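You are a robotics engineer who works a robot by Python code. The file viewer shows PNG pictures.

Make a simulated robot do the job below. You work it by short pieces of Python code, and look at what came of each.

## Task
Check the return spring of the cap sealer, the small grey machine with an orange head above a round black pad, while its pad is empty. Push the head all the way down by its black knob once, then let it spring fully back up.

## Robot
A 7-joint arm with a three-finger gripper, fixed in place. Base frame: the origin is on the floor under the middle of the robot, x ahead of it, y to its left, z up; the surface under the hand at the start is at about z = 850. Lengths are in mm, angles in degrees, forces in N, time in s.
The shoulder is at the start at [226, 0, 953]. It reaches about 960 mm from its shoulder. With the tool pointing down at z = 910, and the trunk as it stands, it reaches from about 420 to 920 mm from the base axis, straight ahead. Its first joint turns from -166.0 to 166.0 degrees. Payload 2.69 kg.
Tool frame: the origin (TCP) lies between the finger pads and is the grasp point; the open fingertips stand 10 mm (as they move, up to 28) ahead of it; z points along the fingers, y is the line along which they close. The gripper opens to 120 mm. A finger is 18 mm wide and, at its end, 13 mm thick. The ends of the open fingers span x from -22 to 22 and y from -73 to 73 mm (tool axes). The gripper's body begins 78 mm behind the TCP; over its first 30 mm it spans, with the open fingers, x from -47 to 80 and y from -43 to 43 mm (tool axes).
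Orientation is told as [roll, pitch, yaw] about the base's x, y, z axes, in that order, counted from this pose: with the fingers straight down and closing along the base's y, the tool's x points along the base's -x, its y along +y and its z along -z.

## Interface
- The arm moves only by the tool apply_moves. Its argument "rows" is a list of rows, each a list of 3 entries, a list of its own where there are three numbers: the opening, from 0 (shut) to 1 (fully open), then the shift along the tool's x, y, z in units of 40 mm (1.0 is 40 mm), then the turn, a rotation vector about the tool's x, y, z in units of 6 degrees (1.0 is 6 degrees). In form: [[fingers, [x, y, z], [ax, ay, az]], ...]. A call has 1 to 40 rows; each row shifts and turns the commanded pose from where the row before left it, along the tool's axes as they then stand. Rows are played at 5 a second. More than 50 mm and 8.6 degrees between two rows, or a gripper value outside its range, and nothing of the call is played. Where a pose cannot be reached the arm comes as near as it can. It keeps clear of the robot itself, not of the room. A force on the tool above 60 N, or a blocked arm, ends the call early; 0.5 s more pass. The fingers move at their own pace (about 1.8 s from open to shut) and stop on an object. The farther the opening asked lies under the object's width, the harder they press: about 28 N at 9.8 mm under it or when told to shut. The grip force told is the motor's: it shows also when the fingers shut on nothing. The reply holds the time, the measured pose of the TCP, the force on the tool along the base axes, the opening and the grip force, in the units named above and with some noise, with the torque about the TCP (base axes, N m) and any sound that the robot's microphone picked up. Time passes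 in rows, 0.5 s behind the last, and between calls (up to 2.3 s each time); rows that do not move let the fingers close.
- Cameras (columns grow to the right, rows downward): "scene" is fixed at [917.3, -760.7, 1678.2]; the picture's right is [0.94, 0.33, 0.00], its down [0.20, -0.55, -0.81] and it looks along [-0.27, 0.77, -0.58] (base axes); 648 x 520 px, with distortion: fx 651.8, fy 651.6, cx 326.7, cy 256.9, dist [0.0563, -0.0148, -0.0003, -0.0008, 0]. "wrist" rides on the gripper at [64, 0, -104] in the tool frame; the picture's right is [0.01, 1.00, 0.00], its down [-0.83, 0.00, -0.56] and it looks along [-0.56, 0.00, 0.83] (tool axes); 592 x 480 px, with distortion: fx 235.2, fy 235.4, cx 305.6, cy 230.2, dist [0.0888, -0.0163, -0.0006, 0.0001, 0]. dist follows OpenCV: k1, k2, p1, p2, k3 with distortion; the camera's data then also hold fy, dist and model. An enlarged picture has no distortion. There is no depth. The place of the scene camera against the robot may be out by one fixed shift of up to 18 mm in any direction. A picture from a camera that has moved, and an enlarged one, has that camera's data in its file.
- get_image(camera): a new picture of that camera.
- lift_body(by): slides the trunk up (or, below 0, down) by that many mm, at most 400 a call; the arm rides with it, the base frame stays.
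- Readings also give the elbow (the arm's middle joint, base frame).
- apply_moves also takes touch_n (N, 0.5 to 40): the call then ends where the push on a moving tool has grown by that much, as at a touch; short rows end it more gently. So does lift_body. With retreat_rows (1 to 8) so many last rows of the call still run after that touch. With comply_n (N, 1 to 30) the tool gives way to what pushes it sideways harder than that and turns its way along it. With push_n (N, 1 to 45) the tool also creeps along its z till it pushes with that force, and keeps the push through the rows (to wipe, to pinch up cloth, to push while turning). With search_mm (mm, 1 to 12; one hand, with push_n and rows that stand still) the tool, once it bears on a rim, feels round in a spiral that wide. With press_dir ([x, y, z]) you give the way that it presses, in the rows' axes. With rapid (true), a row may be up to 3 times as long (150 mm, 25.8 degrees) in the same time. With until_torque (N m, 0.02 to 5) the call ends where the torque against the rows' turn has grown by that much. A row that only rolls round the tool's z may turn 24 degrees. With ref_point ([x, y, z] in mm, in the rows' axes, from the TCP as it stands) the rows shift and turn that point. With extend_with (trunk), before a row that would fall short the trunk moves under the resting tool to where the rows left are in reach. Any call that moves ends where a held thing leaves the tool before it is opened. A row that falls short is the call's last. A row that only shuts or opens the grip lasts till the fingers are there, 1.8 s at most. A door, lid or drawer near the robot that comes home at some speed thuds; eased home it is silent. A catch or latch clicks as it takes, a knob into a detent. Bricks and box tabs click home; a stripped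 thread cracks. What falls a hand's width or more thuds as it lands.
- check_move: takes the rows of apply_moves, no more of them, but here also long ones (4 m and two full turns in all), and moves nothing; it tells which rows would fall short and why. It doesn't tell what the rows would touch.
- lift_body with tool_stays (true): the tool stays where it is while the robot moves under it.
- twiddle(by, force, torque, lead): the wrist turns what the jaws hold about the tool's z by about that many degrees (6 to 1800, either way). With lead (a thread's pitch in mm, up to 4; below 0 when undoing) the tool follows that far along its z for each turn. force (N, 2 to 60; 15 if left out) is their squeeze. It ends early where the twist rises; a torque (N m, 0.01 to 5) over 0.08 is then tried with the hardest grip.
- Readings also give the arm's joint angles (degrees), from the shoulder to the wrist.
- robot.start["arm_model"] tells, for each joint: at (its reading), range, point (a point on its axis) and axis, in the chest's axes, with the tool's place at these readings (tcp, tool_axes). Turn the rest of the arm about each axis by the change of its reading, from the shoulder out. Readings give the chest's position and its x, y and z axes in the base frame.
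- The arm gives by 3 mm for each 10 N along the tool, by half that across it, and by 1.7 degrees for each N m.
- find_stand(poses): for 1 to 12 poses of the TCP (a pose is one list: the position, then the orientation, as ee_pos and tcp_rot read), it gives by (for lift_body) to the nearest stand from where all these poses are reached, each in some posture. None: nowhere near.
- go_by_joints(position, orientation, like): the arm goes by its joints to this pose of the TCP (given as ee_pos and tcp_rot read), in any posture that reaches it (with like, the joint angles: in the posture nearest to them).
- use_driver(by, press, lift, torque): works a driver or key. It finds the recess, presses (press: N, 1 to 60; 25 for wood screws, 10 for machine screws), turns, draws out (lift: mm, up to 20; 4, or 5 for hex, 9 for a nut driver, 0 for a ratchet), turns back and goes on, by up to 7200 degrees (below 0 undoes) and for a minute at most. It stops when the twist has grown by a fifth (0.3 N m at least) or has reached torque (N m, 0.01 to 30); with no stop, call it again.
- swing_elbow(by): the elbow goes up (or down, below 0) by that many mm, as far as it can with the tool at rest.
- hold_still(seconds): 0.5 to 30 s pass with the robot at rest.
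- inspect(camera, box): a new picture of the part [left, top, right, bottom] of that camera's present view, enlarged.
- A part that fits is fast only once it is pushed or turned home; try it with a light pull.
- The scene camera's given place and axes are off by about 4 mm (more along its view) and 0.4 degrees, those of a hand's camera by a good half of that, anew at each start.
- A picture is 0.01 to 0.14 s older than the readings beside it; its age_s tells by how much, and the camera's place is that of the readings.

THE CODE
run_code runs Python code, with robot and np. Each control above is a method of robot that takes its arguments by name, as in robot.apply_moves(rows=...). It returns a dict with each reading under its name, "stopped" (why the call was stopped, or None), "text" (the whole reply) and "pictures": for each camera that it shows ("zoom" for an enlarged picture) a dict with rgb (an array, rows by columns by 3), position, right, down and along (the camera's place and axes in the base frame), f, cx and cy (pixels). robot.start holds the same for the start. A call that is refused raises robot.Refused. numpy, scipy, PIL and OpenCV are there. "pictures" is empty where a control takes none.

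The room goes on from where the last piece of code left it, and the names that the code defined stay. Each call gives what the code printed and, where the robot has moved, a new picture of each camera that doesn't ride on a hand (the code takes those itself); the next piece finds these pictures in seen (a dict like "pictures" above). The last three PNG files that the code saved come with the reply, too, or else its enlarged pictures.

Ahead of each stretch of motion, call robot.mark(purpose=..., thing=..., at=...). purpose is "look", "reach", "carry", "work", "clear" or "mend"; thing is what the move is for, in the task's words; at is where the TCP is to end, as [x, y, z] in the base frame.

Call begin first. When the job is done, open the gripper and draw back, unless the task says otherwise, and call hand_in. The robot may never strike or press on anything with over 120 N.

Request:
begin()

```text
The code runs in /workdir/runs/start0.
t: 0.0
ee_pos: [623.7, 56.5, 1101.9]
tcp_rot: [0.0, 0.0, 0.1]
wrist_force: [0.1, 0.8, 0.1]
torque: [0.01, 0.0, -0.02]
width: 119.9
grasp_force: 0.0
joint angles: [49.6, 123.2, -58.9, 90.6, -52.3, 115.2, -120.8]
elbow: [436.6, -203.1, 1167.6]
trunk travel left (down, up): [-530.0, 84.0]
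chest position: [125.2, 0.2, 953.3]
chest axes: [[1.0, 0.0, 0.0], [0.0, 1.0, 0.0], [0.0, 0.0, 1.0]]
at 0 s; pictures: scene
```

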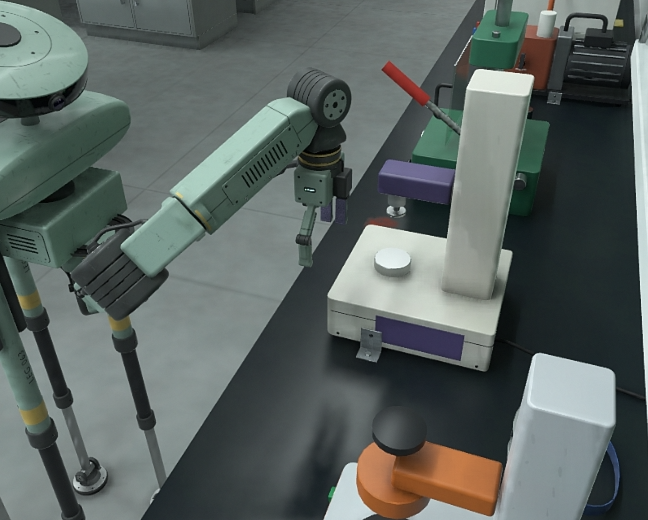

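```python
print(robot.start.keys())
print(robot.start['arm_model'])
from PIL import Image
w=robot.get_image(camera='wrist')
print(w['text'])
p=w['pictures']['wrist']; print({k:v for k,v in p.items() if k!='rgb'})
W0=p
Image.fromarray(p['rgb']).resize((1184,960),Image.LANCZOS).save('w0.png')
S0=robot.start['pictures']['scene']
print({k:v for k,v in S0.items() if k!='rgb'})
Image.fromarray(S0['rgb']).resize((1296,1040),Image.LANCZOS).save('s0.png')
z=robot.inspect(camera='scene',box=[310,370,510,520])
Z0=z['pictures']['zoom'];print({k:v for k,v in Z0.items() if k!='rgb'},Z0['rgb'].shape)
Image.fromarray(Z0['rgb']).save('z0.png')
```

```text
dict_keys(['stopped', 'text', 't', 'ee_pos', 'tcp_rot', 'wrist_force', 'torque', 'width', 'grasp_force', 'joint angles', 'elbow', 'trunk travel left (down, up)', 'chest position', 'chest axes', 'pictures', 'arm_model'])
{'at': [49.56, 123.23, -58.94, 90.62, -52.35, 115.16, -120.77], 'range': [[-164.0, 164.0], [-66.0, 124.0], [-147.0, 147.0], [2.0, 147.0], [-164.0, 164.0], [-115.0, 115.0], [-172.0, 172.0]], 'point': [[100.0, 0.0, 100.0], [100.0, 0.0, 0.0], [158.6, -68.8, 59.2], [311.9, -202.0, 212.5], [384.5, -134.6, 281.1], [497.7, 55.8, 385.3], [497.7, 55.8, 315.3]], 'axis': [[0.0, 0.0, -1.0], [-0.7611, -0.6486, 0.0], [0.5426, -0.6366, 0.5481], [-0.6972, 0.0226, 0.7165], [0.4626, 0.7777, 0.4257], [-0.8594, 0.5112, 0.0001], [0.0002, 0.0005, -1.0]], 'slides': [False, False, False, False, False, False, False], 'tcp': [497.8, 55.9, 149.9], 'tool_axes': [[-1.0, -0.0005, -0.0002], [-0.0005, 1.0, 0.0005], [0.0002, 0.0005, -1.0]]}
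taken
{'position': array([ 561.3,   54.6, 1207.3]), 'right': array([-4.8e-03,  1.0e+00,  8.0e-04]), 'down': array([0.8313, 0.0036, 0.5558]), 'along': array([ 0.5558,  0.0033, -0.8313]), 'f': 235.2, 'cx': 305.6, 'cy': 230.2, 'fy': 235.4, 'dist': array([ 0.0888, -0.0163, -0.0006,  0.0001,  0.    ]), 'model': 'radial', 'age_s': 0.042}
{'position': array([ 917.3, -760.7, 1678.2]), 'right': array([0.9425, 0.3343, 0.    ]), 'down': array([ 0.195 , -0.5499, -0.8121]), 'along': array([-0.2715,  0.7654, -0.5835]), 'f': 651.8, 'cx': 326.7, 'cy': 256.9, 'fy': 651.6, 'dist': array([ 0.0563, -0.0148, -0.0003, -0.0008,  0.    ]), 'model': 'radial', 'age_s': 0.063}
{'position': array([ 917.3, -760.7, 1678.2]), 'right': array([0.9425, 0.3343, 0.    ]), 'down': array([ 0.195 , -0.5499, -0.8121]), 'along': array([-0.2715,  0.7654, -0.5835]), 'f': 2122.4, 'cx': 54.0, 'cy': -336.3, 'age_s': 0.063} (520, 648, 3)
at 0 s; pictures: w0.png, s0.png, z0.png
```

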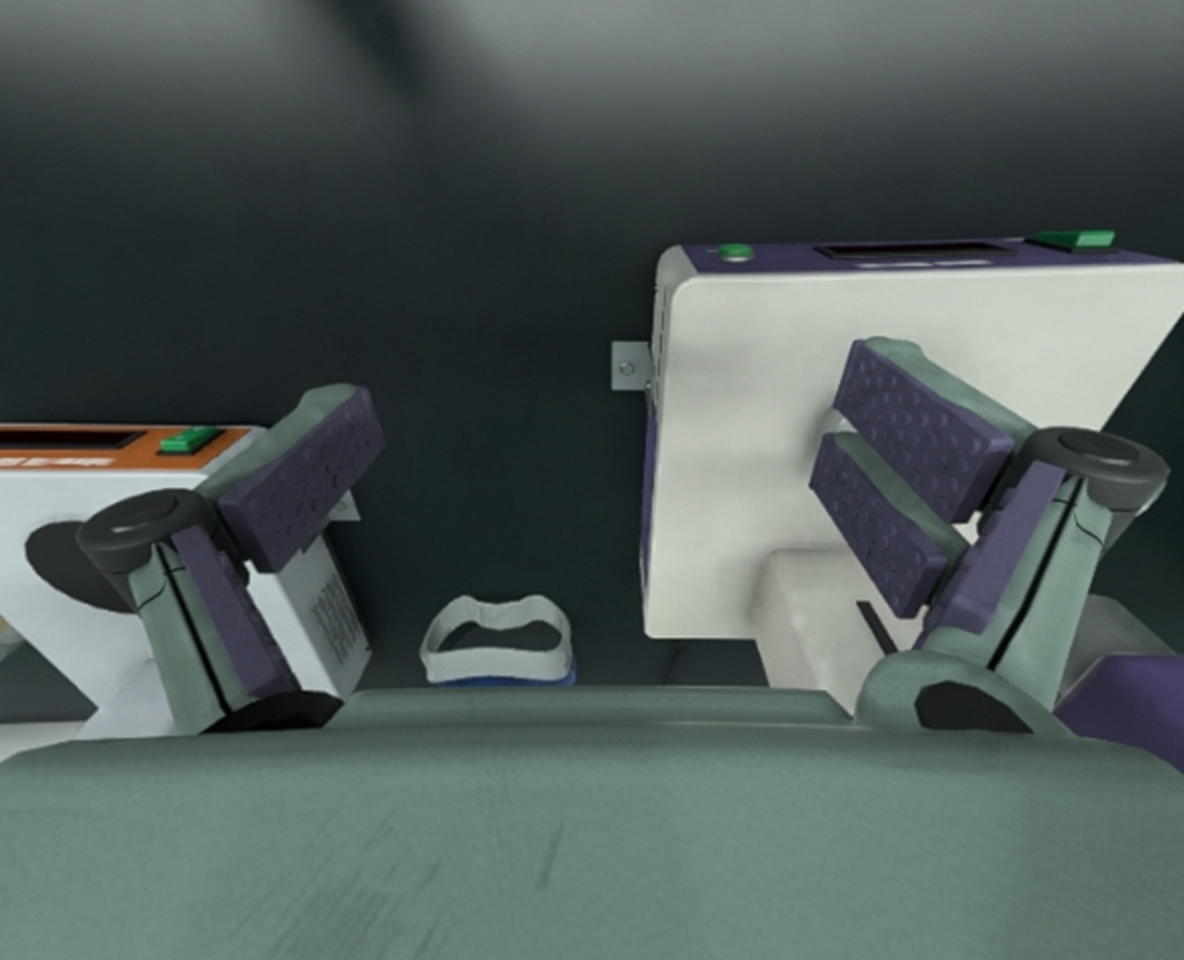

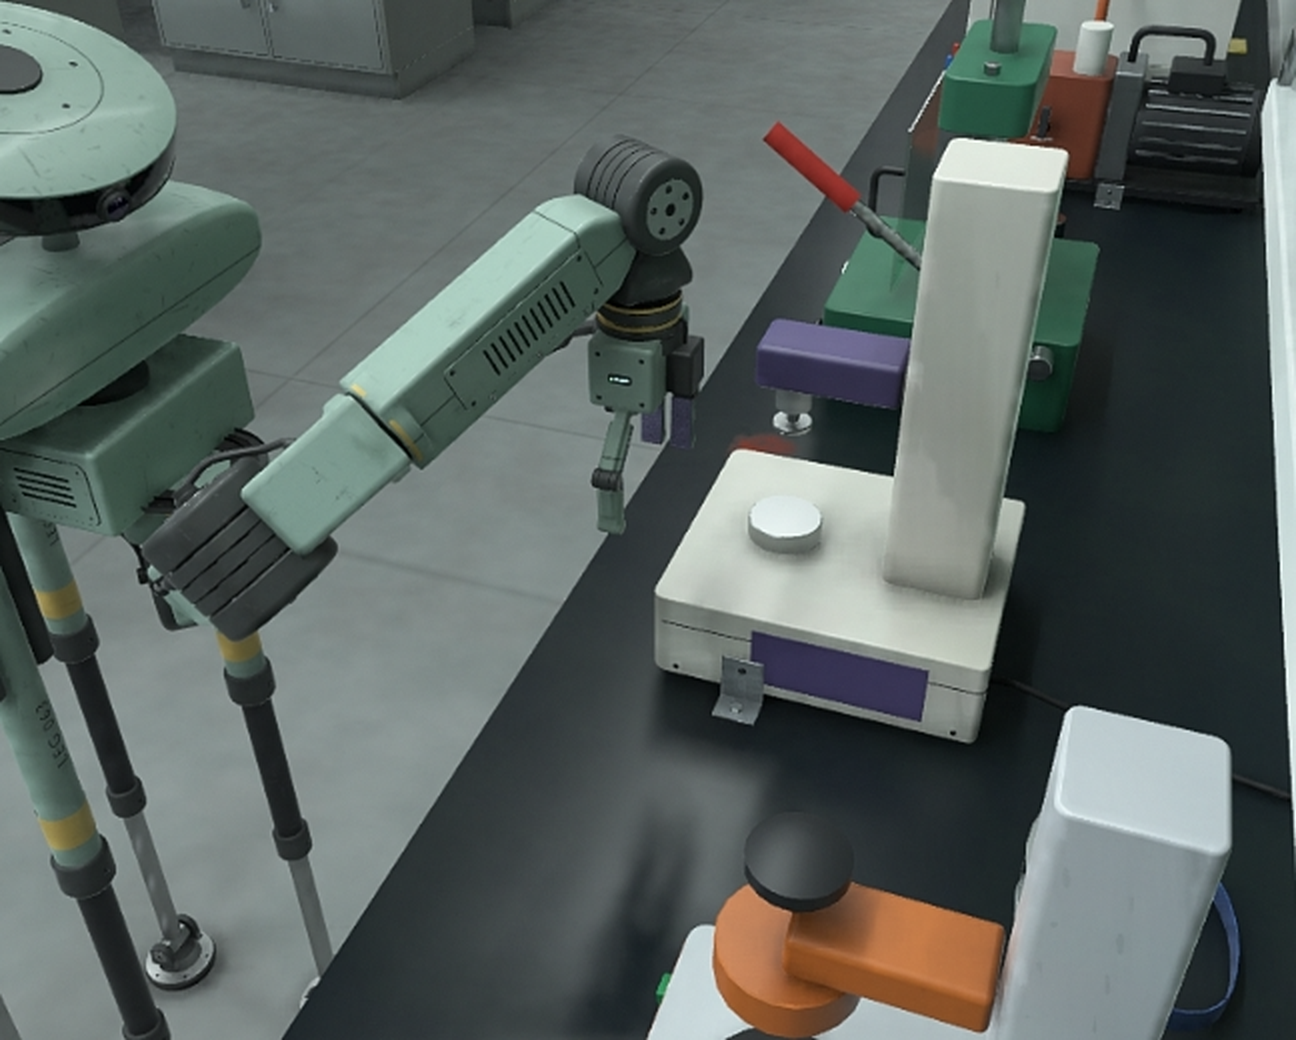

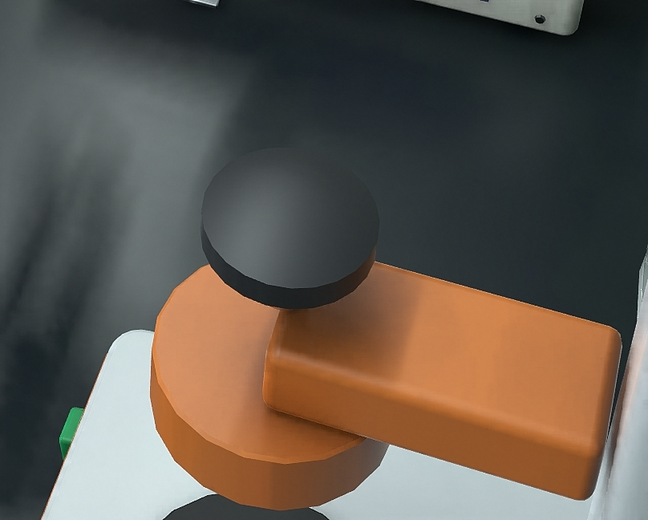

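```python
import cv2
def ray(p,u,v):
    if 'dist' in p and p.get('dist') is not None:
        K=np.array([[p['f'],0,p['cx']],[0,p.get('fy',p['f']),p['cy']],[0,0,1]])
        x,y=cv2.undistortPoints(np.array([[[u,v]]],float),K,np.array(p['dist']))[0,0]
    else:
        x,y=(u-p['cx'])/p['f'],(v-p['cy'])/p['f']
    d=np.array(p['along'])+x*np.array(p['right'])+y*np.array(p['down'])
    return np.array(p['position'],float),d/np.linalg.norm(d)
def atz(p,u,v,z):
    o,d=ray(p,u,v); return o+d*(z-o[2])/d[2]
def tri(*rs):
    A=np.zeros((3,3));b=np.zeros(3)
    for o,d in rs:
        M=np.eye(3)-np.outer(d,d);A+=M;b+=M@o
    x=np.linalg.solve(A,b)
    return x,[round(float(np.linalg.norm(np.cross(x-o,d))),1) for o,d in rs]
def proj(p,X):
    X=np.array(X,float)-p['position']
    c=np.array([X@p['right'],X@p['down'],X@p['along']])
    K=np.array([[p['f'],0,p['cx']],[0,p.get('fy',p['f']),p['cy']],[0,0,1]])
    return cv2.projectPoints(c[None],np.zeros(3),np.zeros(3),K,np.array(p.get('dist',np.zeros(5)),float))[0][0,0]
np.set_printoptions(precision=1,suppress=True)
ZW=robot.inspect(camera='wrist',box=[0,190,200,370])['pictures']['zoom']
print({k:v for k,v in ZW.items() if k!='rgb'})
Image.fromarray(ZW['rgb']).resize((1184,960),Image.LANCZOS).save('zw.png')
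ZS=robot.inspect(camera='scene',box=[310,300,648,520])['pictures']['zoom']
Image.fromarray(ZS['rgb']).resize((1296,1040),Image.LANCZOS).save('zs.png')
print('bolt',tri(ray(W0,626/2,368/2),ray(S0,737/2,709/2)))
print('switch',tri(ray(W0,190/2,438/2),ray(Z0,72,430)))
for z in range(1000,1250,25): print(z,atz(Z0,290,217,z), np.linalg.norm(atz(Z0,202,217,z)-atz(Z0,379,217,z)))
for z in range(880,980,20): print(z,atz(W0,50,283,z))
```

```text
{'position': array([ 561.3,   54.6, 1207.3]), 'right': array([-0.,  1.,  0.]), 'down': array([0.8, 0. , 0.6]), 'along': array([ 0.6,  0. , -0.8]), 'f': 653.3, 'cx': 799.2, 'cy': 109.4, 'age_s': 0.042}
bolt (array([706.5,  65.8, 853.8]), [2.9, 2.9])
switch (array([ 747.7, -252. ,  897.5]), [2.7, 2.7])
1000 [ 818.5 -198.5 1000. ] 71.12711392809221
1025 [ 822.1 -219.2 1025. ] 68.50520616017374
1050 [ 825.8 -239.9 1050. ] 65.8832983922553
1075 [ 829.4 -260.7 1075. ] 63.26139062433673
1100 [ 833.1 -281.4 1100. ] 60.639482856418276
1125 [ 836.7 -302.1 1125. ] 58.01757508849992
1150 [ 840.3 -322.8 1150. ] 55.395667320581445
1175 [ 844.  -343.6 1175. ] 52.77375955266297
1200 [ 847.6 -364.3 1200. ] 50.151851784744416
1225 [ 851.3 -385.  1225. ] 47.529944016825944
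880 [ 897.1 -405.5  880. ]
900 [ 876.6 -377.4  900. ]
920 [ 856.1 -349.3  920. ]
940 [ 835.6 -321.2  940. ]
960 [ 815.  -293.1  960. ]
at 0 s; pictures: zw.png, zs.png
```

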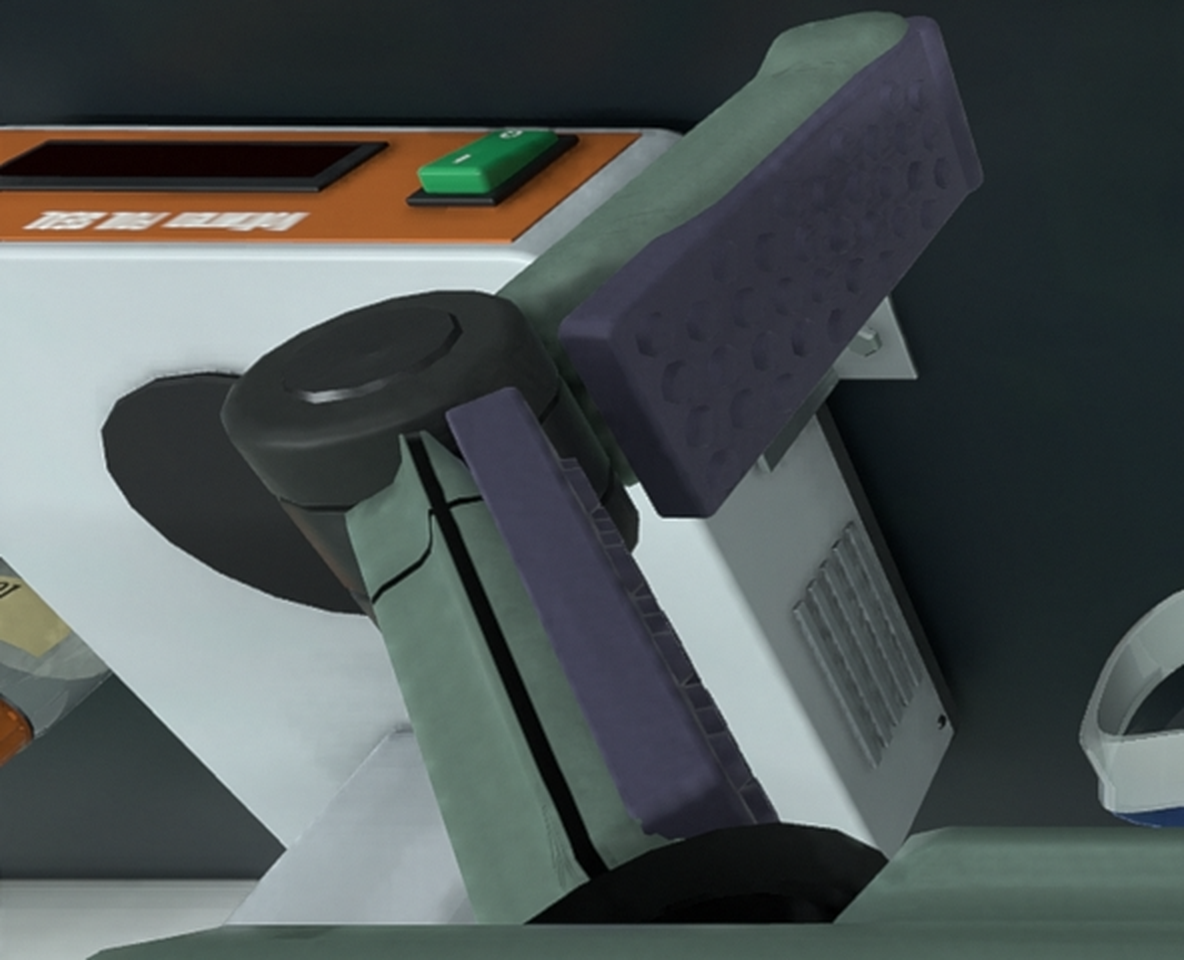

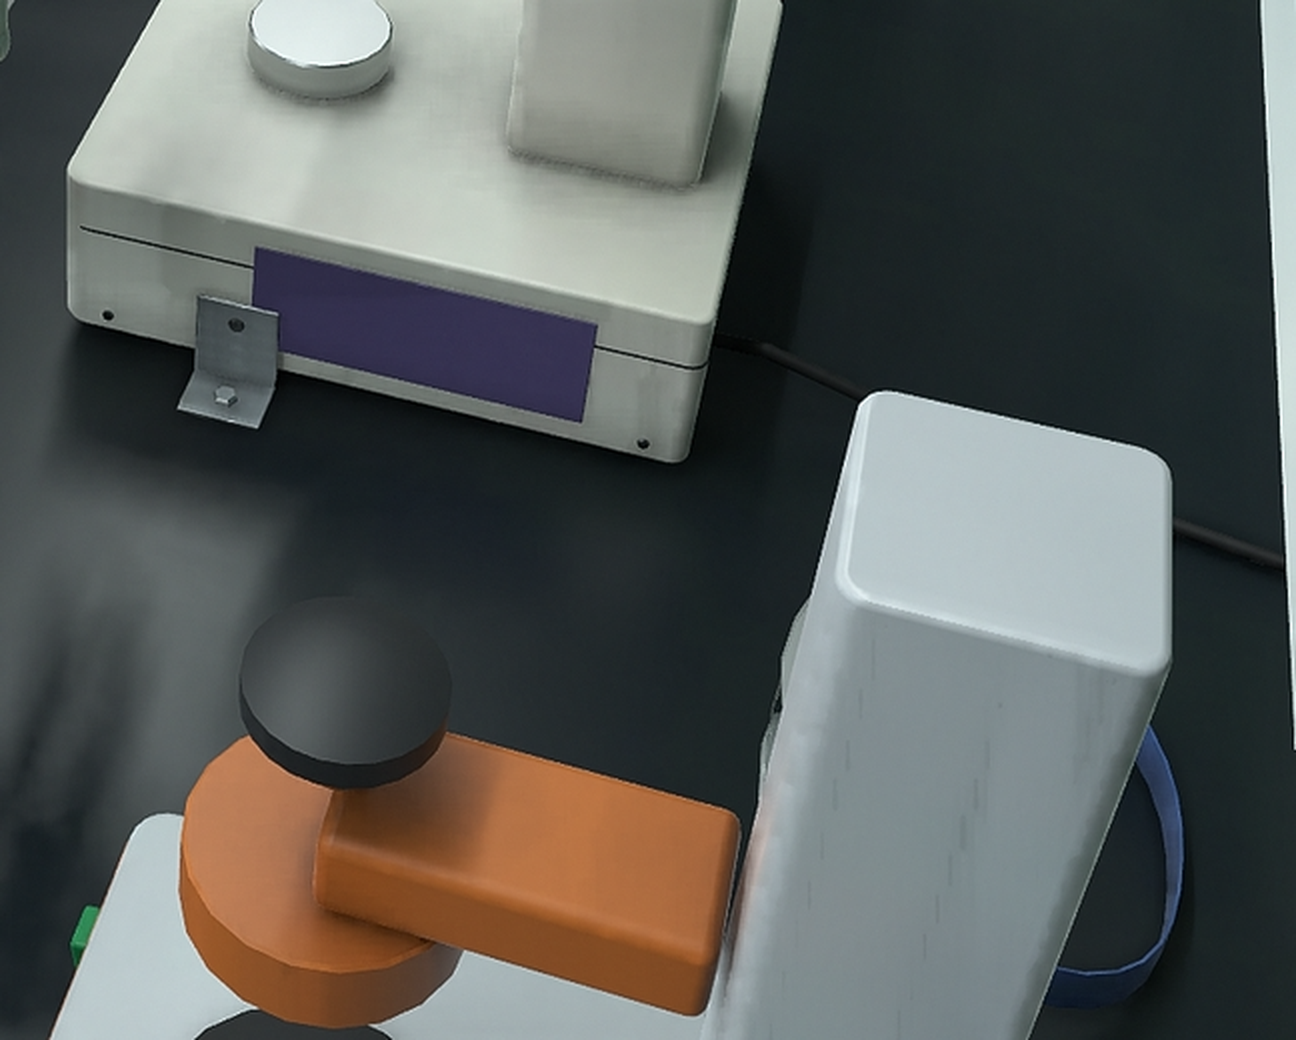

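```python
from scipy.optimize import least_squares
from scipy.spatial.transform import Rotation as Rot
pw=np.array([(240,376),(193,373),(150,380),(117,399),(102,430),(106,468),(133,507),(177,548),(240,583),(300,605),(365,614)])/2
ps=[(165,518),(186,503),(213,494),(326,517),(312,509)]
def res(q):
    return [np.linalg.norm(atz(ZW,u,v,q[2])[:2]-q[:2])-q[3] for u,v in pw]+[np.linalg.norm(atz(Z0,u,v,q[2])[:2]-q[:2])-q[3] for u,v in ps]
r=least_squares(res,[835,-310,940,45]);print(r.x,r.fun)
zb=r.x[2]
print('base corner',atz(ZW,530/2,262/2,zb-2),atz(Z0,122,333,zb-2))
print('base sides',atz(ZW,0,560/2,zb-2),atz(ZW,285/2,845/2,zb-2),atz(ZW,700/2,530/2,zb-2),atz(ZW,860/2,830/2,zb-2),'col',atz(ZW,395/2,733/2,zb-2))
for z in (1200,1225,1250,1275,1300):
    print(z,[atz(ZS,u/2,v/2,z) for u,v in [(870,388),(1172,452),(1168,680),(835,598)]])
for z in (1080,1100,1120):print('arm',atz(ZS,740/2,815/2,z),atz(ZS,710/2,955/2,z))
for z in (1250,1275,1300):print('othercol',atz(S0,930/2,180/2,z))
print(robot.find_stand(poses=[[835,-310,1200,0,0,0],[835,-310,1000,0,0,0]]))
```

```text
[ 844.4 -325.8  935.5   48.7] [ 1.2  0.6 -0.2 -1.  -1.7 -1.1 -1.   0.6  1.   1.7  0.8  1.3  1.4  0.6
 -2.2 -2.1]
base corner [ 759.  -219.5  933.5] [ 757.8 -226.1  933.5]
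base sides [ 871.7 -431.2  933.5] [1025.5 -429.5  933.5] [ 857.7 -213.   933.5] [1015.  -213.7  933.5] col [ 957.5 -354.5  933.5]
1200 [array([ 956.3, -221. , 1200. ]), array([1033.1, -219.2, 1200. ]), array([1032.1, -299.2, 1200. ]), array([ 954.9, -299.7, 1200. ])]
1225 [array([ 954.3, -249.2, 1225. ]), array([1027. , -247.5, 1225. ]), array([1026.1, -323.3, 1225. ]), array([ 952.9, -323.8, 1225. ])]
1250 [array([ 952.3, -277.5, 1250. ]), array([1021. , -275.8, 1250. ]), array([1020.1, -347.4, 1250. ]), array([ 951. , -347.9, 1250. ])]
1275 [array([ 950.2, -305.7, 1275. ]), array([1014.9, -304.1, 1275. ]), array([1014.1, -371.6, 1275. ]), array([ 949., -372., 1275.])]
1300 [array([ 948.2, -333.9, 1300. ]), array([1008.9, -332.4, 1300. ]), array([1008.1, -395.7, 1300. ]), array([ 947. , -396.1, 1300. ])]
arm [ 947.1 -274.6 1080. ] [ 945.3 -322.6 1080. ]
arm [ 946.1 -290.8 1100. ] [ 944.4 -337.3 1100. ]
arm [ 945.1 -307.1 1120. ] [ 943.4 -351.9 1120. ]
othercol [ 778.4  348.7 1250. ]
othercol [ 786.5  283.9 1275. ]
othercol [ 794.6  219.1 1300. ]
{'stopped': None, 'text': 'by: None', 'by': None, 'pictures': {}}
at 0 s; pictures: scene
```

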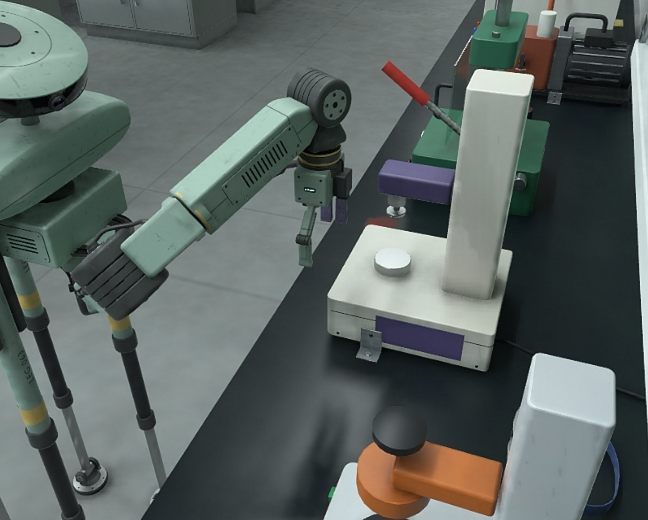

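```python
R0=np.diag([-1.,1,-1])
def Rm(rpy): return Rot.from_euler('xyz',rpy,degrees=True).as_matrix()@R0
def mkrows(p,R,poses):
    rows=[]
    for g,q,Q in poses:
        q=np.array(q,float)
        rows.append([float(g),(R.T@(q-p)/40).tolist(),(Rot.from_matrix(R.T@Q).as_rotvec(degrees=True)/6).tolist()])
        p,R=q,Q
    return rows
P=np.array(robot.start['ee_pos'],float);R=Rm(robot.start['tcp_rot'])
for lean in (30,35,40,45):
    Q=Rm([0,-lean,-25])
    print(lean,np.round(Q[:,2],2).tolist())
    rows=mkrows(P,R,[(0,[765,-280,1220],Q),(0,[841,-323,1210],Q),(0,[841,-323,1150],Q),(0,[841,-323,1060],Q),(0,[841,-323,1225],Q)])
    print(robot.check_move(rows=rows)['text'])
```

```text
30 [0.45, -0.21, -0.87]
would fall short: row 1, 2, 5 (row 1: joint 2, 6 at its end (1 is at the shoulder); short by 300.0 mm and 30.0 degrees; the last pose is in reach with the trunk moved by 50.0 mm; with extend_with the robot looks for a place from which the rows are in reach)
35 [0.52, -0.24, -0.82]
would fall short: row 5 (row 5: joint 2, 7 at its end (1 is at the shoulder); short by 11.0 mm and 0.0 degrees; the last pose is in reach with the trunk moved by 50.0 mm; with extend_with the robot looks for a place from which the rows are in reach)
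40 [0.58, -0.27, -0.77]
every row is in reach
45 [0.64, -0.3, -0.71]
every row is in reach
at 0 s; pictures: scene
```

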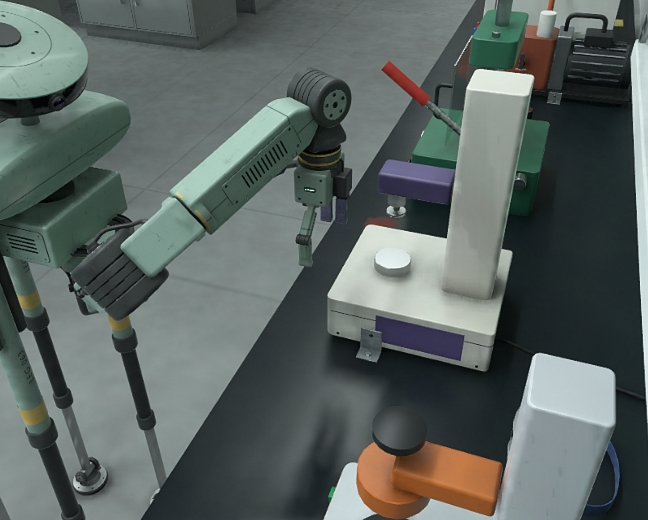

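```python
am=robot.start['arm_model'];ch=np.array(robot.start['chest position'])
def fk(q):
    Rr=np.eye(3);t=np.zeros(3);pts=[]
    for i in range(7):
        a=np.array(am['axis'][i]);a/=np.linalg.norm(a);pt=np.array(am['point'][i])
        pts.append(Rr@pt+t+ch)
        Ri=Rot.from_rotvec(a*np.radians(q[i]-am['at'][i])).as_matrix()
        t=t+Rr@(pt-Ri@pt);Rr=Rr@Ri
    return Rr@np.array(am['tcp'])+t+ch,Rr@np.array(am['tool_axes']).T,pts
rg=np.array(am['range'])
def ik(p,Q,q0):
    def f(q):
        a,b,_=fk(q);return np.r_[a-p,5*Rot.from_matrix(b@Q.T).as_rotvec(degrees=True),0.02*(q-q0)]
    r=least_squares(f,np.clip(q0,rg[:,0]+.01,rg[:,1]-.01),bounds=(rg[:,0],rg[:,1]));return r.x,np.linalg.norm(r.fun[:6])
def path(p,R,q,Q,n,g0,g1):
    out=[];rv=Rot.from_matrix(R.T@Q).as_rotvec()
    for i in range(1,n+1):
        t=i/n;s=t*t*(3-2*t)
        out.append((g0+(g1-g0)*min(1,t*1.25),p+(np.array(q)-p)*s,R@Rot.from_rotvec(rv*s).as_matrix()))
    return out
for lean,yaw in ((40,-25),(42,-15),(42,-5),(45,-15),(45,0)):
    Q=Rm([0,-lean,yaw]);q=np.array(am['at'])
    for g,a,b in path(P,R,[745,-295,1200],Q,14,1,0): q,e=ik(a,b,q)
    print(lean,yaw,q,round(e,1),fk(q)[2][3])
    for z in (1215,1180,1120,1060):
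        q,e=ik(np.array([841,-323,z]),Q,q);print('  ',z,q,round(e,1),fk(q)[2][3])
    print(robot.check_move(rows=mkrows(P,R,path(P,R,[745,-295,1200],Q,14,1,0)+[(0,[841,-323,1205],Q),(0,[841,-323,1060],Q),(0,[841,-323,1215],Q)]))['text'])
```

```text
40 -25 [  74.2  119.4  -55.3   73.8  -91.    95.5 -147.5] 0.0 [ 336.  -284.1 1147.7]
   1215 [  51.9  123.   -65.6   39.7  -98.    92.  -163. ] 0.0 [ 431.7 -211.3 1161.7]
   1180 [  57.6  118.9  -64.5   51.3  -97.8   90.2 -157.3] 0.0 [ 416.9 -242.7 1140.6]
   1120 [  63.6  112.8  -64.9   64.9  -99.1   87.  -150.6] 0.0 [ 398.8 -277.6 1106.9]
   1060 [  67.5  107.4  -66.8   74.6 -101.6   83.6 -145.7] 0.0 [ 385.1 -300.8 1074.5]
every row is in reach
42 -15 [  75.   115.2  -50.7   74.9  -90.3   93.9 -156.7] 0.0 [ 333.5 -298.3 1126.6]
   1215 [  55.   120.2  -59.7   42.5  -96.2   90.3 -171.5] 0.0 [ 423.5 -230.  1149.7]
   1180 [  59.9  115.7  -59.1   53.2  -96.3   88.4 -166.6] 0.0 [ 410.1 -258.6 1125.6]
   1120 [  65.3  109.1  -59.9   66.3  -97.9   85.  -160.7] 0.0 [ 392.5 -291.  1087.7]
   1060 [  69.   103.2  -62.1   75.8 -100.6   81.5 -156.6] 0.0 [ 378.4 -312.4 1051.8]
every row is in reach
42 -5 [  74.   112.5  -47.6   72.2  -87.7   94.6 -167.4] 0.0 [ 339.6 -303.6 1112.9]
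   1215 [  61.8  117.6  -58.2   52.8  -90.    86.8 -172. ] 28.0 [ 398.4 -259.1 1136.6]
   1180 [  63.5  114.5  -58.8   56.9  -90.    85.6 -172. ] 17.4 [ 394.9 -272.7 1119.3]
   1120 [  66.7  109.3  -60.6   63.9  -90.    82.5 -172. ] 2.2 [ 385.7 -294.4 1088.6]
   1060 [  70.3  103.5  -62.7   72.9  -92.4   78.5 -168.9] 0.0 [ 371.3 -315.3 1053.2]
would fall short: row 15, 16, 17 (row 15: joint 7 at its end (1 is at the shoulder); short by 55.0 mm and 0.0 degrees; another posture of the arm reaches the last pose; with extend_with the robot looks for a place from which the rows are in reach)
45 -15 [  76.4  113.5  -49.5   78.4  -92.    91.7 -155.3] 0.0 [ 326.9 -305.5 1117.9]
   1215 [  58.3  118.2  -57.8   48.9  -97.1   87.8 -168.6] 0.0 [ 412.7 -246.3 1140.2]
   1180 [  62.3  114.   -57.7   58.2  -97.7   85.9 -164.3] 0.0 [ 400.9 -270.5 1116.8]
   1120 [  67.1  107.5  -59.    70.2  -99.7   82.7 -159. ] 0.0 [ 384.4 -299.3 1079.1]
   1060 [  70.5  101.7  -61.4   79.1 -102.7   79.3 -155. ] 0.0 [ 370.8 -318.6 1043.1]
every row is in reach
45 0 [  74.4  109.4  -44.8   73.7  -87.5   93.  -171.7] 0.0 [ 338.1 -312.1 1096.7]
   1215 [  64.8  114.5  -55.1   58.9  -90.    84.  -172. ] 39.0 [ 387.1 -276.3 1121.2]
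   1180 [  66.6  111.5  -56.1   62.9  -90.    82.5 -172. ] 29.7 [ 382.5 -288.8 1103.7]
   1120 [  69.7  106.6  -58.8   69.7  -90.    79.  -172. ] 16.7 [ 371.6 -307.9 1073.7]
   1060 [  72.9  102.4  -62.8   75.9  -90.    74.2 -172. ] 7.0 [ 357.7 -323.4 1046.1]
would fall short: row 15, 16, 17 (row 15: joint 7 at its end (1 is at the shoulder); short by 91.0 mm and 0.0 degrees; another posture of the arm reaches the last pose; with extend_with the robot looks for a place from which the rows are in reach)
at 0 s; pictures: scene
```

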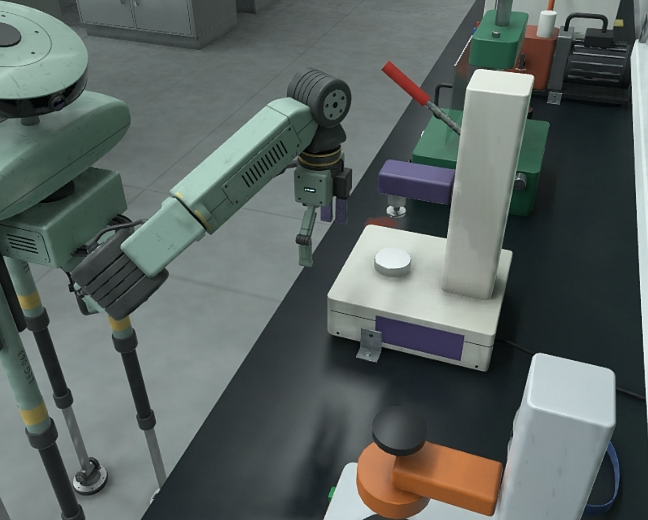

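```python
Q=Rm([0,-42,-28]);T=np.array([760.,-262,1208])
rows=mkrows(P,R,path(P,R,T,Q,14,1,0))
c=robot.check_move(rows=rows)['text'];print(c)
if c.startswith('every'):
    robot.mark(purpose='reach',thing='black knob of the cap sealer',at=T.tolist())
    r=robot.apply_moves(rows=rows);print(r['text'])
    P,R=T,Q
    W1=robot.get_image(camera='wrist')['pictures']['wrist']
    Image.fromarray(W1['rgb']).resize((1184,960),Image.LANCZOS).save('w1.png')
```

```text
every row is in reach
t: 3.2
ee_pos: [759.1, -264.7, 1207.9]
tcp_rot: [-0.3, -41.9, -27.8]
wrist_force: [1.4, 0.7, 0.5]
torque: [0.0, 0.02, 0.02]
width: 0.2
grasp_force: 22.8
joint angles: [69.9, 120.3, -55.0, 74.8, -95.5, 97.6, -141.2]
elbow: [356.1, -270.4, 1152.9]
joints allow a turn about the tool's z of: [320.0, -30.0]
trunk travel left (down, up): [-530.0, 84.0]
chest position: [126.1, 1.0, 952.0]
chest axes: [[1.0, 0.0, 0.0001], [0.0, 1.0, 0.0], [-0.0001, 0.0, 1.0]]
at 3 s; pictures: scene, w1.png
```

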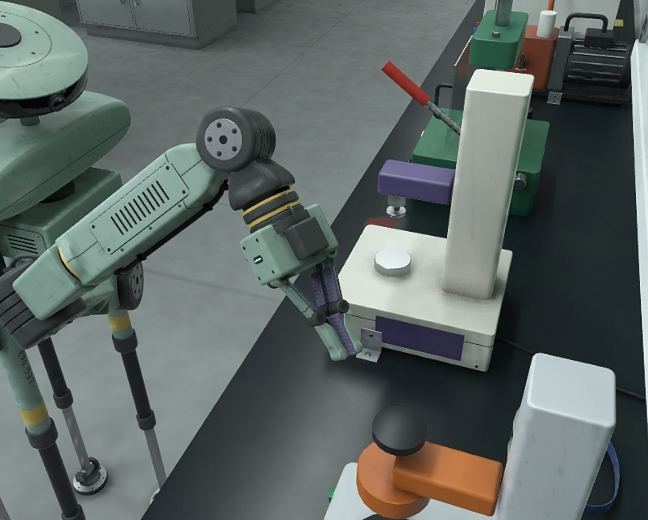

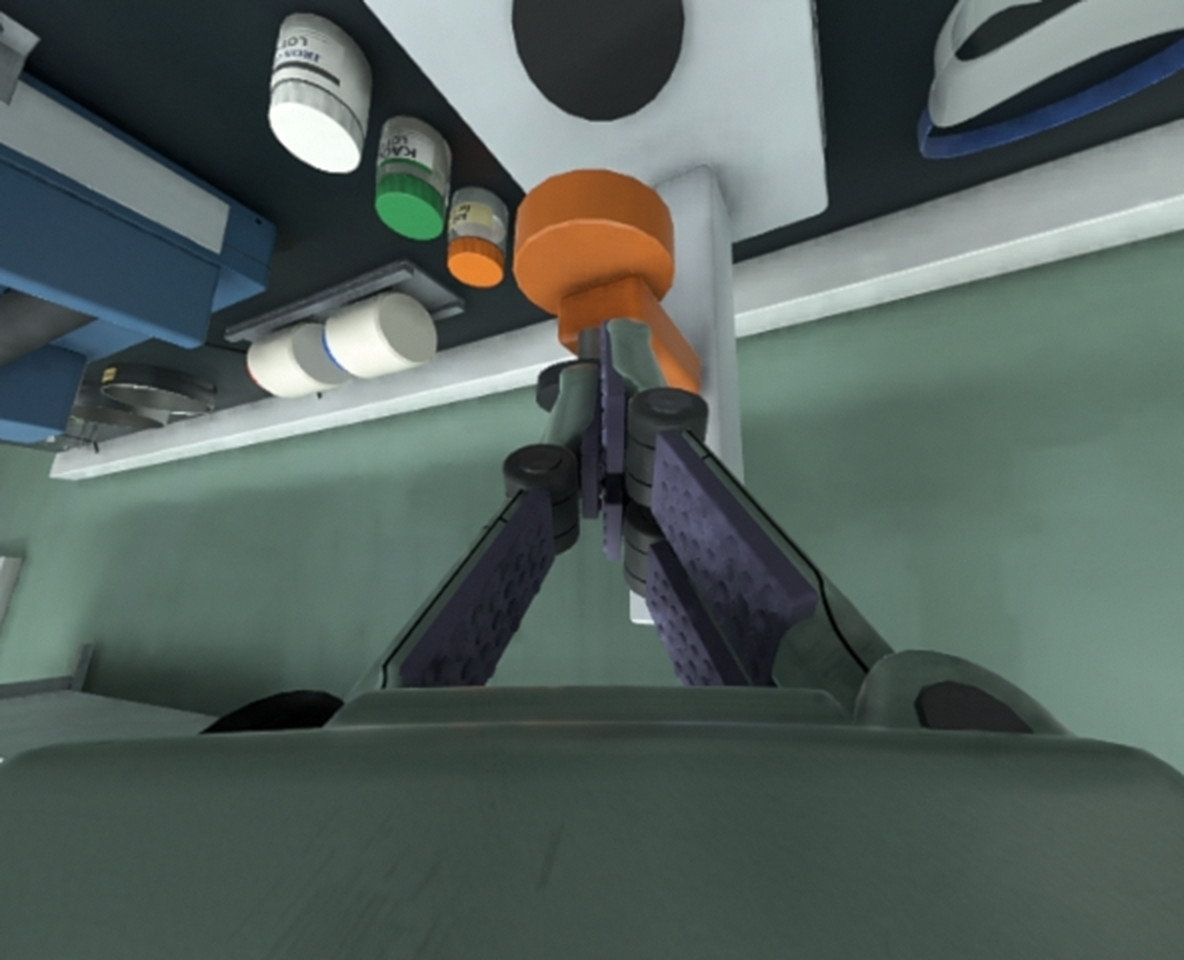

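```python
ZW1=robot.inspect(camera='wrist',box=[215,75,385,215])['pictures']['zoom']
Image.fromarray(ZW1['rgb']).resize((1184,960),Image.LANCZOS).save('zw1.png')
ZS1=robot.inspect(camera='scene',box=[285,285,395,373])['pictures']['zoom']
Image.fromarray(ZS1['rgb']).resize((1296,1040),Image.LANCZOS).save('zs1.png')
print(W1['position'],ZW1['position'])
p1=np.array([(513,20),(520,60),(547,98),(585,118),(612,120),(650,102),(675,65),(684,20)])/2
def res(q):
    return [np.linalg.norm(atz(ZW,u,v,q[2])[:2]-q[:2])-q[3] for u,v in pw]+[np.linalg.norm(atz(W1,u,v,q[2])[:2]-q[:2])-q[3] for u,v in p1]
f=least_squares(res,[835,-310,940,45]);print(f.x,f.fun)
for z in (0,10,20,28):
    X=np.array(r['ee_pos'])+Rm(r['tcp_rot'])@[22,0,z];print(z,2*proj(ZW1,X),2*proj(ZS1,X))
```

```text
[ 656.6 -210.3 1243.5] [ 656.6 -210.3 1243.5]
[ 842.7 -320.2  938.1   49.3] [ 0.8  0.7  0.4 -0.1 -0.5  0.  -0.2  0.8  0.5  0.5 -1.2 -1.8 -0.2 -0.2
 -0.   0.8  0.6 -0.5 -0.7]
0 [635.1 694.3] [551.7 564.8]
10 [635.  641.6] [599.8 660.2]
20 [635. 596.] [647.9 755.6]
28 [634.9 563.5] [686.4 831.9]
at 3 s; pictures: zw1.png, zs1.png
```

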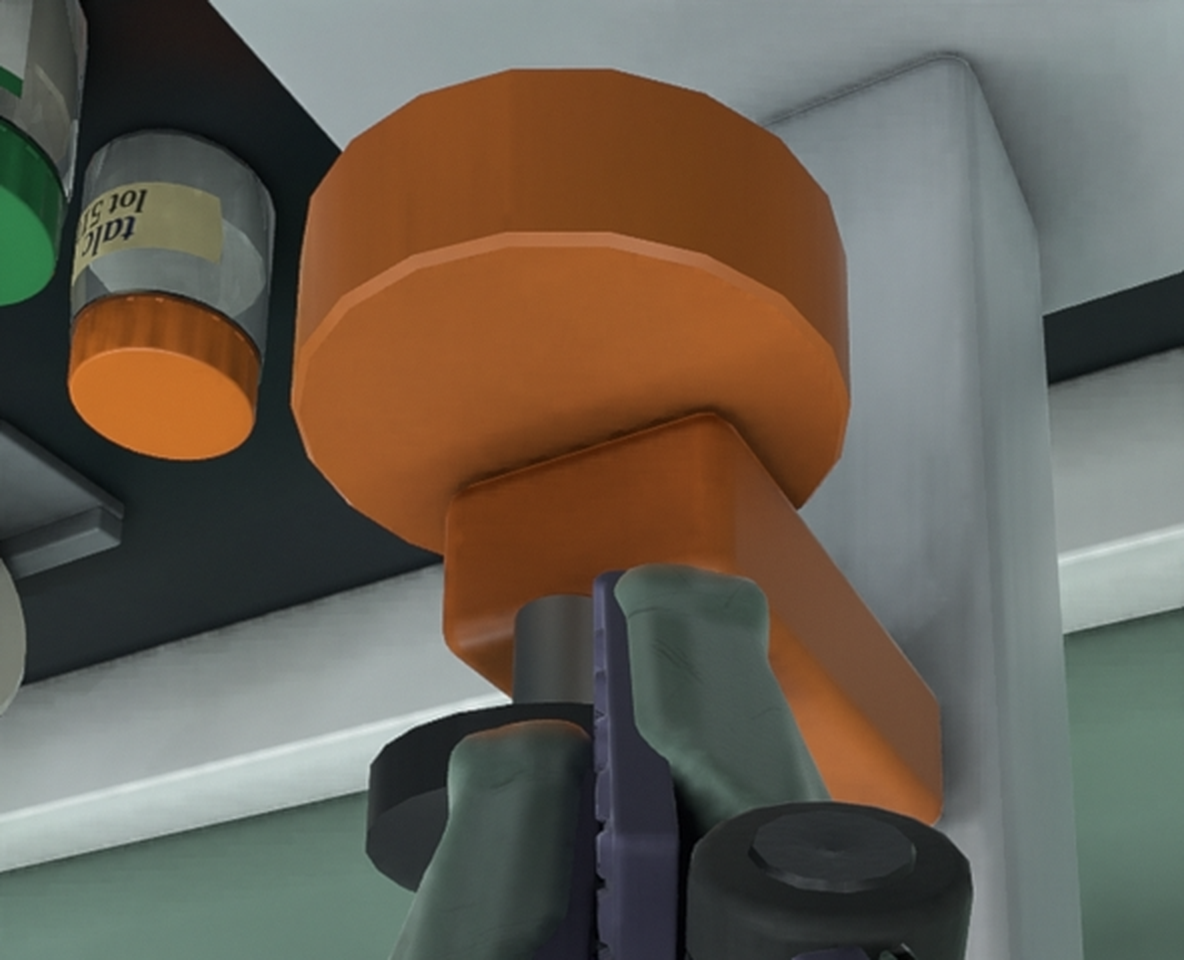

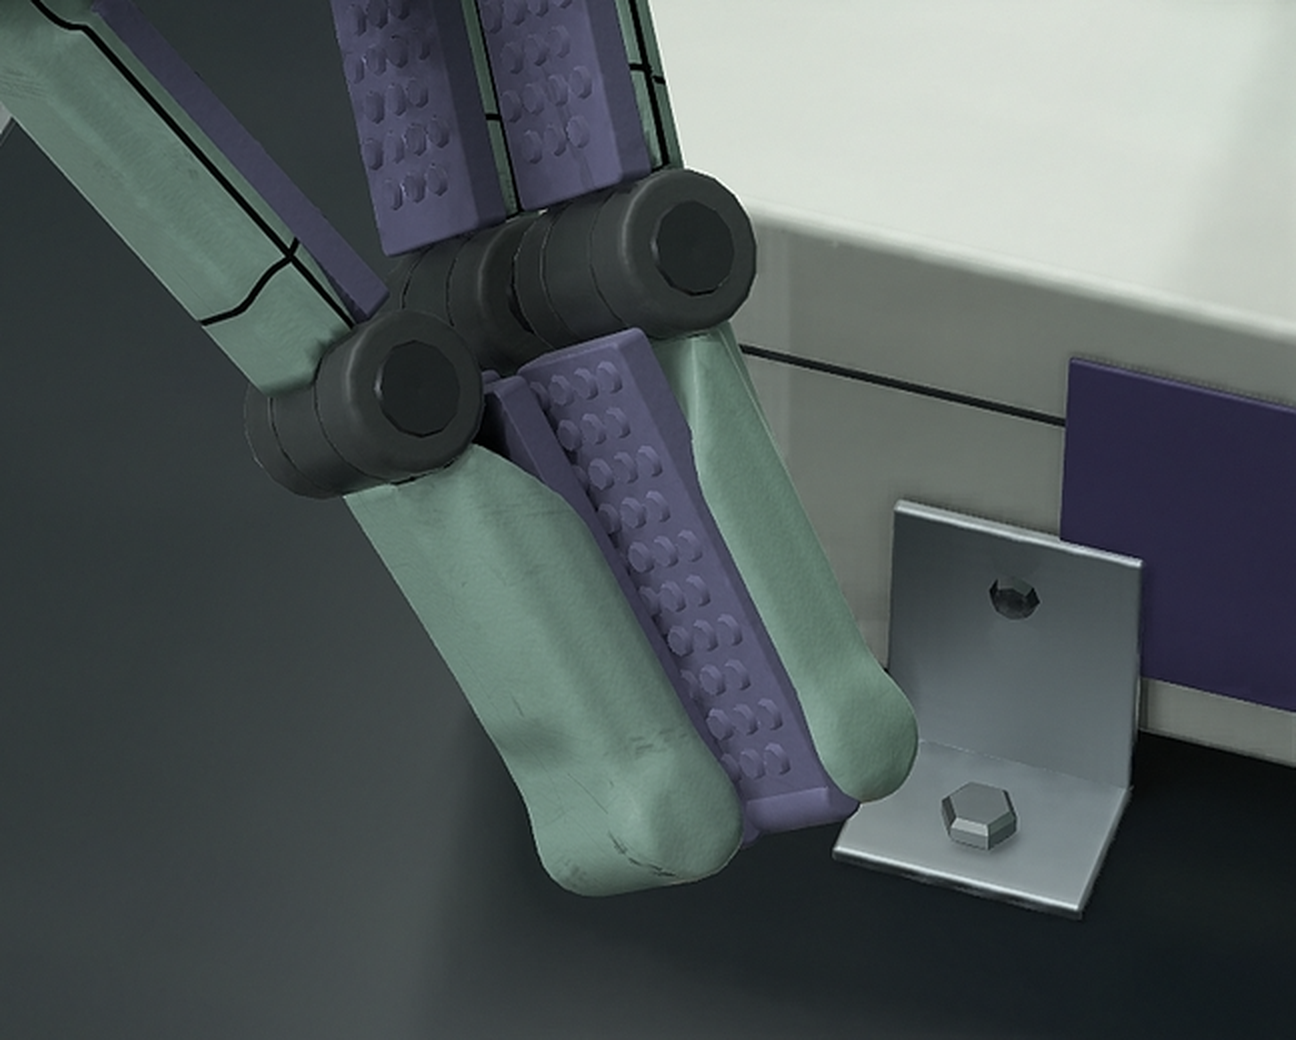

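```python
def fitc(sets,x0,fix=None):
    def res(q):
        e=[np.linalg.norm(atz(p,u,v,q[2])[:2]-q[:2])-q[3] for p,pts in sets for u,v in pts]
        if fix is not None:e+=list(10*(q[:2]-fix))
        return e
    f=least_squares(res,x0);return f.x,np.abs(f.fun).max()
kt=np.array([(368,826),(400,803),(445,787),(378,868),(410,888),(366,848)])/2
kb=np.array([(370,764),(400,738),(450,716),(510,704),(560,701)])/2
ks=[(202,217),(212,253),(250,281),(290,288),(335,281),(370,250),(379,217),(290,148),(240,162),(210,191)]
ht=np.array([(292,400),(302,350),(340,298),(415,255),(510,232),(612,232),(705,253),(785,293),(835,345),(850,402),(835,458),(305,455),(350,506)])/2
hb=np.array([(342,152),(417,95),(512,69),(612,69),(706,93),(782,141),(828,198),(311,200)])/2
c=np.array([842.7,-320.2])
print('knob top',fitc([(ZW1,kt),(Z0,ks)],[843,-320,1150,28]))
print('knob top w',fitc([(ZW1,kt)],[843,-320,1150,28],c))
print('knob bot',fitc([(ZW1,kb)],[843,-320,1140,28],c))
print('head top',fitc([(ZW1,ht)],[843,-320,1080,45],c))
print('head bot',fitc([(ZW1,hb)],[843,-320,1050,45],c))
print(Q@[22,5,27])
```

```text
knob top (array([ 843.1, -326.9, 1156.7,   25.9]), np.float64(4.89227015533568))
knob top w (array([ 842.7, -320.2, 1159. ,   27.1]), np.float64(0.42114010142752534))
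knob bot (array([ 842.7, -320.2, 1149.4,   27.1]), np.float64(0.42283640610724404))
head top (array([ 842.7, -320.2, 1091.8,   41.1]), np.float64(0.6442894891020288))
head bot (array([ 842.7, -320.2, 1066.7,   40.8]), np.float64(0.22356727925893694))
[  3.9   3.6 -34.8]
at 3 s; pictures: none, as the robot has not moved
```

```python
T=np.array([839.,-324,1203])
poses=path(P,R,T,Q,6,0,0)
poses=[(g,np.array([a[0],a[1],z]),b) for (g,a,b),z in zip(poses,[1208.5,1209,1209,1209,1207,1203])]
rows=mkrows(P,R,poses)
c=robot.check_move(rows=mkrows(P,R,poses+[(0,[839,-324,1055],Q)]))['text'];print(c)
assert c.startswith('every')
robot.mark(purpose='reach',thing='black knob of the cap sealer',at=T.tolist())
r=robot.apply_moves(rows=rows);print(r['text']);P=T
W2=robot.get_image(camera='wrist')['pictures']['wrist']
Image.fromarray(W2['rgb']).resize((1184,960),Image.LANCZOS).save('w2.png')
if r['stopped'] is None and np.linalg.norm(r['wrist_force'])<4 and np.linalg.norm(np.array(r['ee_pos'])-T)<6:
    T=np.array([839.,-324,1173])
    robot.mark(purpose='work',thing='black knob of the cap sealer',at=T.tolist())
    r=robot.apply_moves(rows=mkrows(P,R,[(0,P+(T-P)*i/6,Q) for i in range(1,7)]),touch_n=30);print(r['text']);P=T
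    W3=robot.get_image(camera='wrist')['pictures']['wrist']
    Image.fromarray(W3['rgb']).resize((1184,960),Image.LANCZOS).save('w3.png')
    Image.fromarray(robot.inspect(camera='scene',box=[310,370,510,520])['pictures']['zoom']['rgb']).save('z3.png')
```

```text
every row is in reach
t: 4.8
ee_pos: [838.5, -324.1, 1202.0]
tcp_rot: [0.1, -41.9, -28.3]
wrist_force: [-0.4, 1.2, 0.2]
torque: [-0.03, 0.0, 0.05]
width: 0.2
grasp_force: 22.8
joint angles: [55.2, 119.2, -60.4, 48.8, -104.4, 92.7, -156.2]
elbow: [427.9, -235.5, 1142.0]
joints allow a turn about the tool's z of: [340.0, -10.0]
trunk travel left (down, up): [-530.0, 84.0]
chest position: [126.2, 1.0, 952.5]
chest axes: [[1.0, 0.0, -0.0002], [0.0, 1.0, 0.0], [0.0002, 0.0, 1.0]]
t: 6.4
ee_pos: [837.7, -325.3, 1175.7]
tcp_rot: [0.1, -42.2, -28.1]
wrist_force: [-1.2, -2.1, 3.1]
torque: [-0.07, 0.04, -0.02]
width: 0.2
grasp_force: 23.2
joint angles: [59.0, 115.8, -60.3, 57.1, -104.4, 91.3, -152.2]
elbow: [414.6, -256.0, 1122.8]
joints allow a turn about the tool's z of: [340.0, -20.0]
trunk travel left (down, up): [-530.0, 84.0]
chest position: [126.8, -0.8, 952.3]
chest axes: [[1.0, 0.0, 0.0004], [0.0, 1.0, 0.0], [-0.0004, 0.0, 1.0]]
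at 6 s; pictures: scene, w2.png, w3.png, z3.png
```

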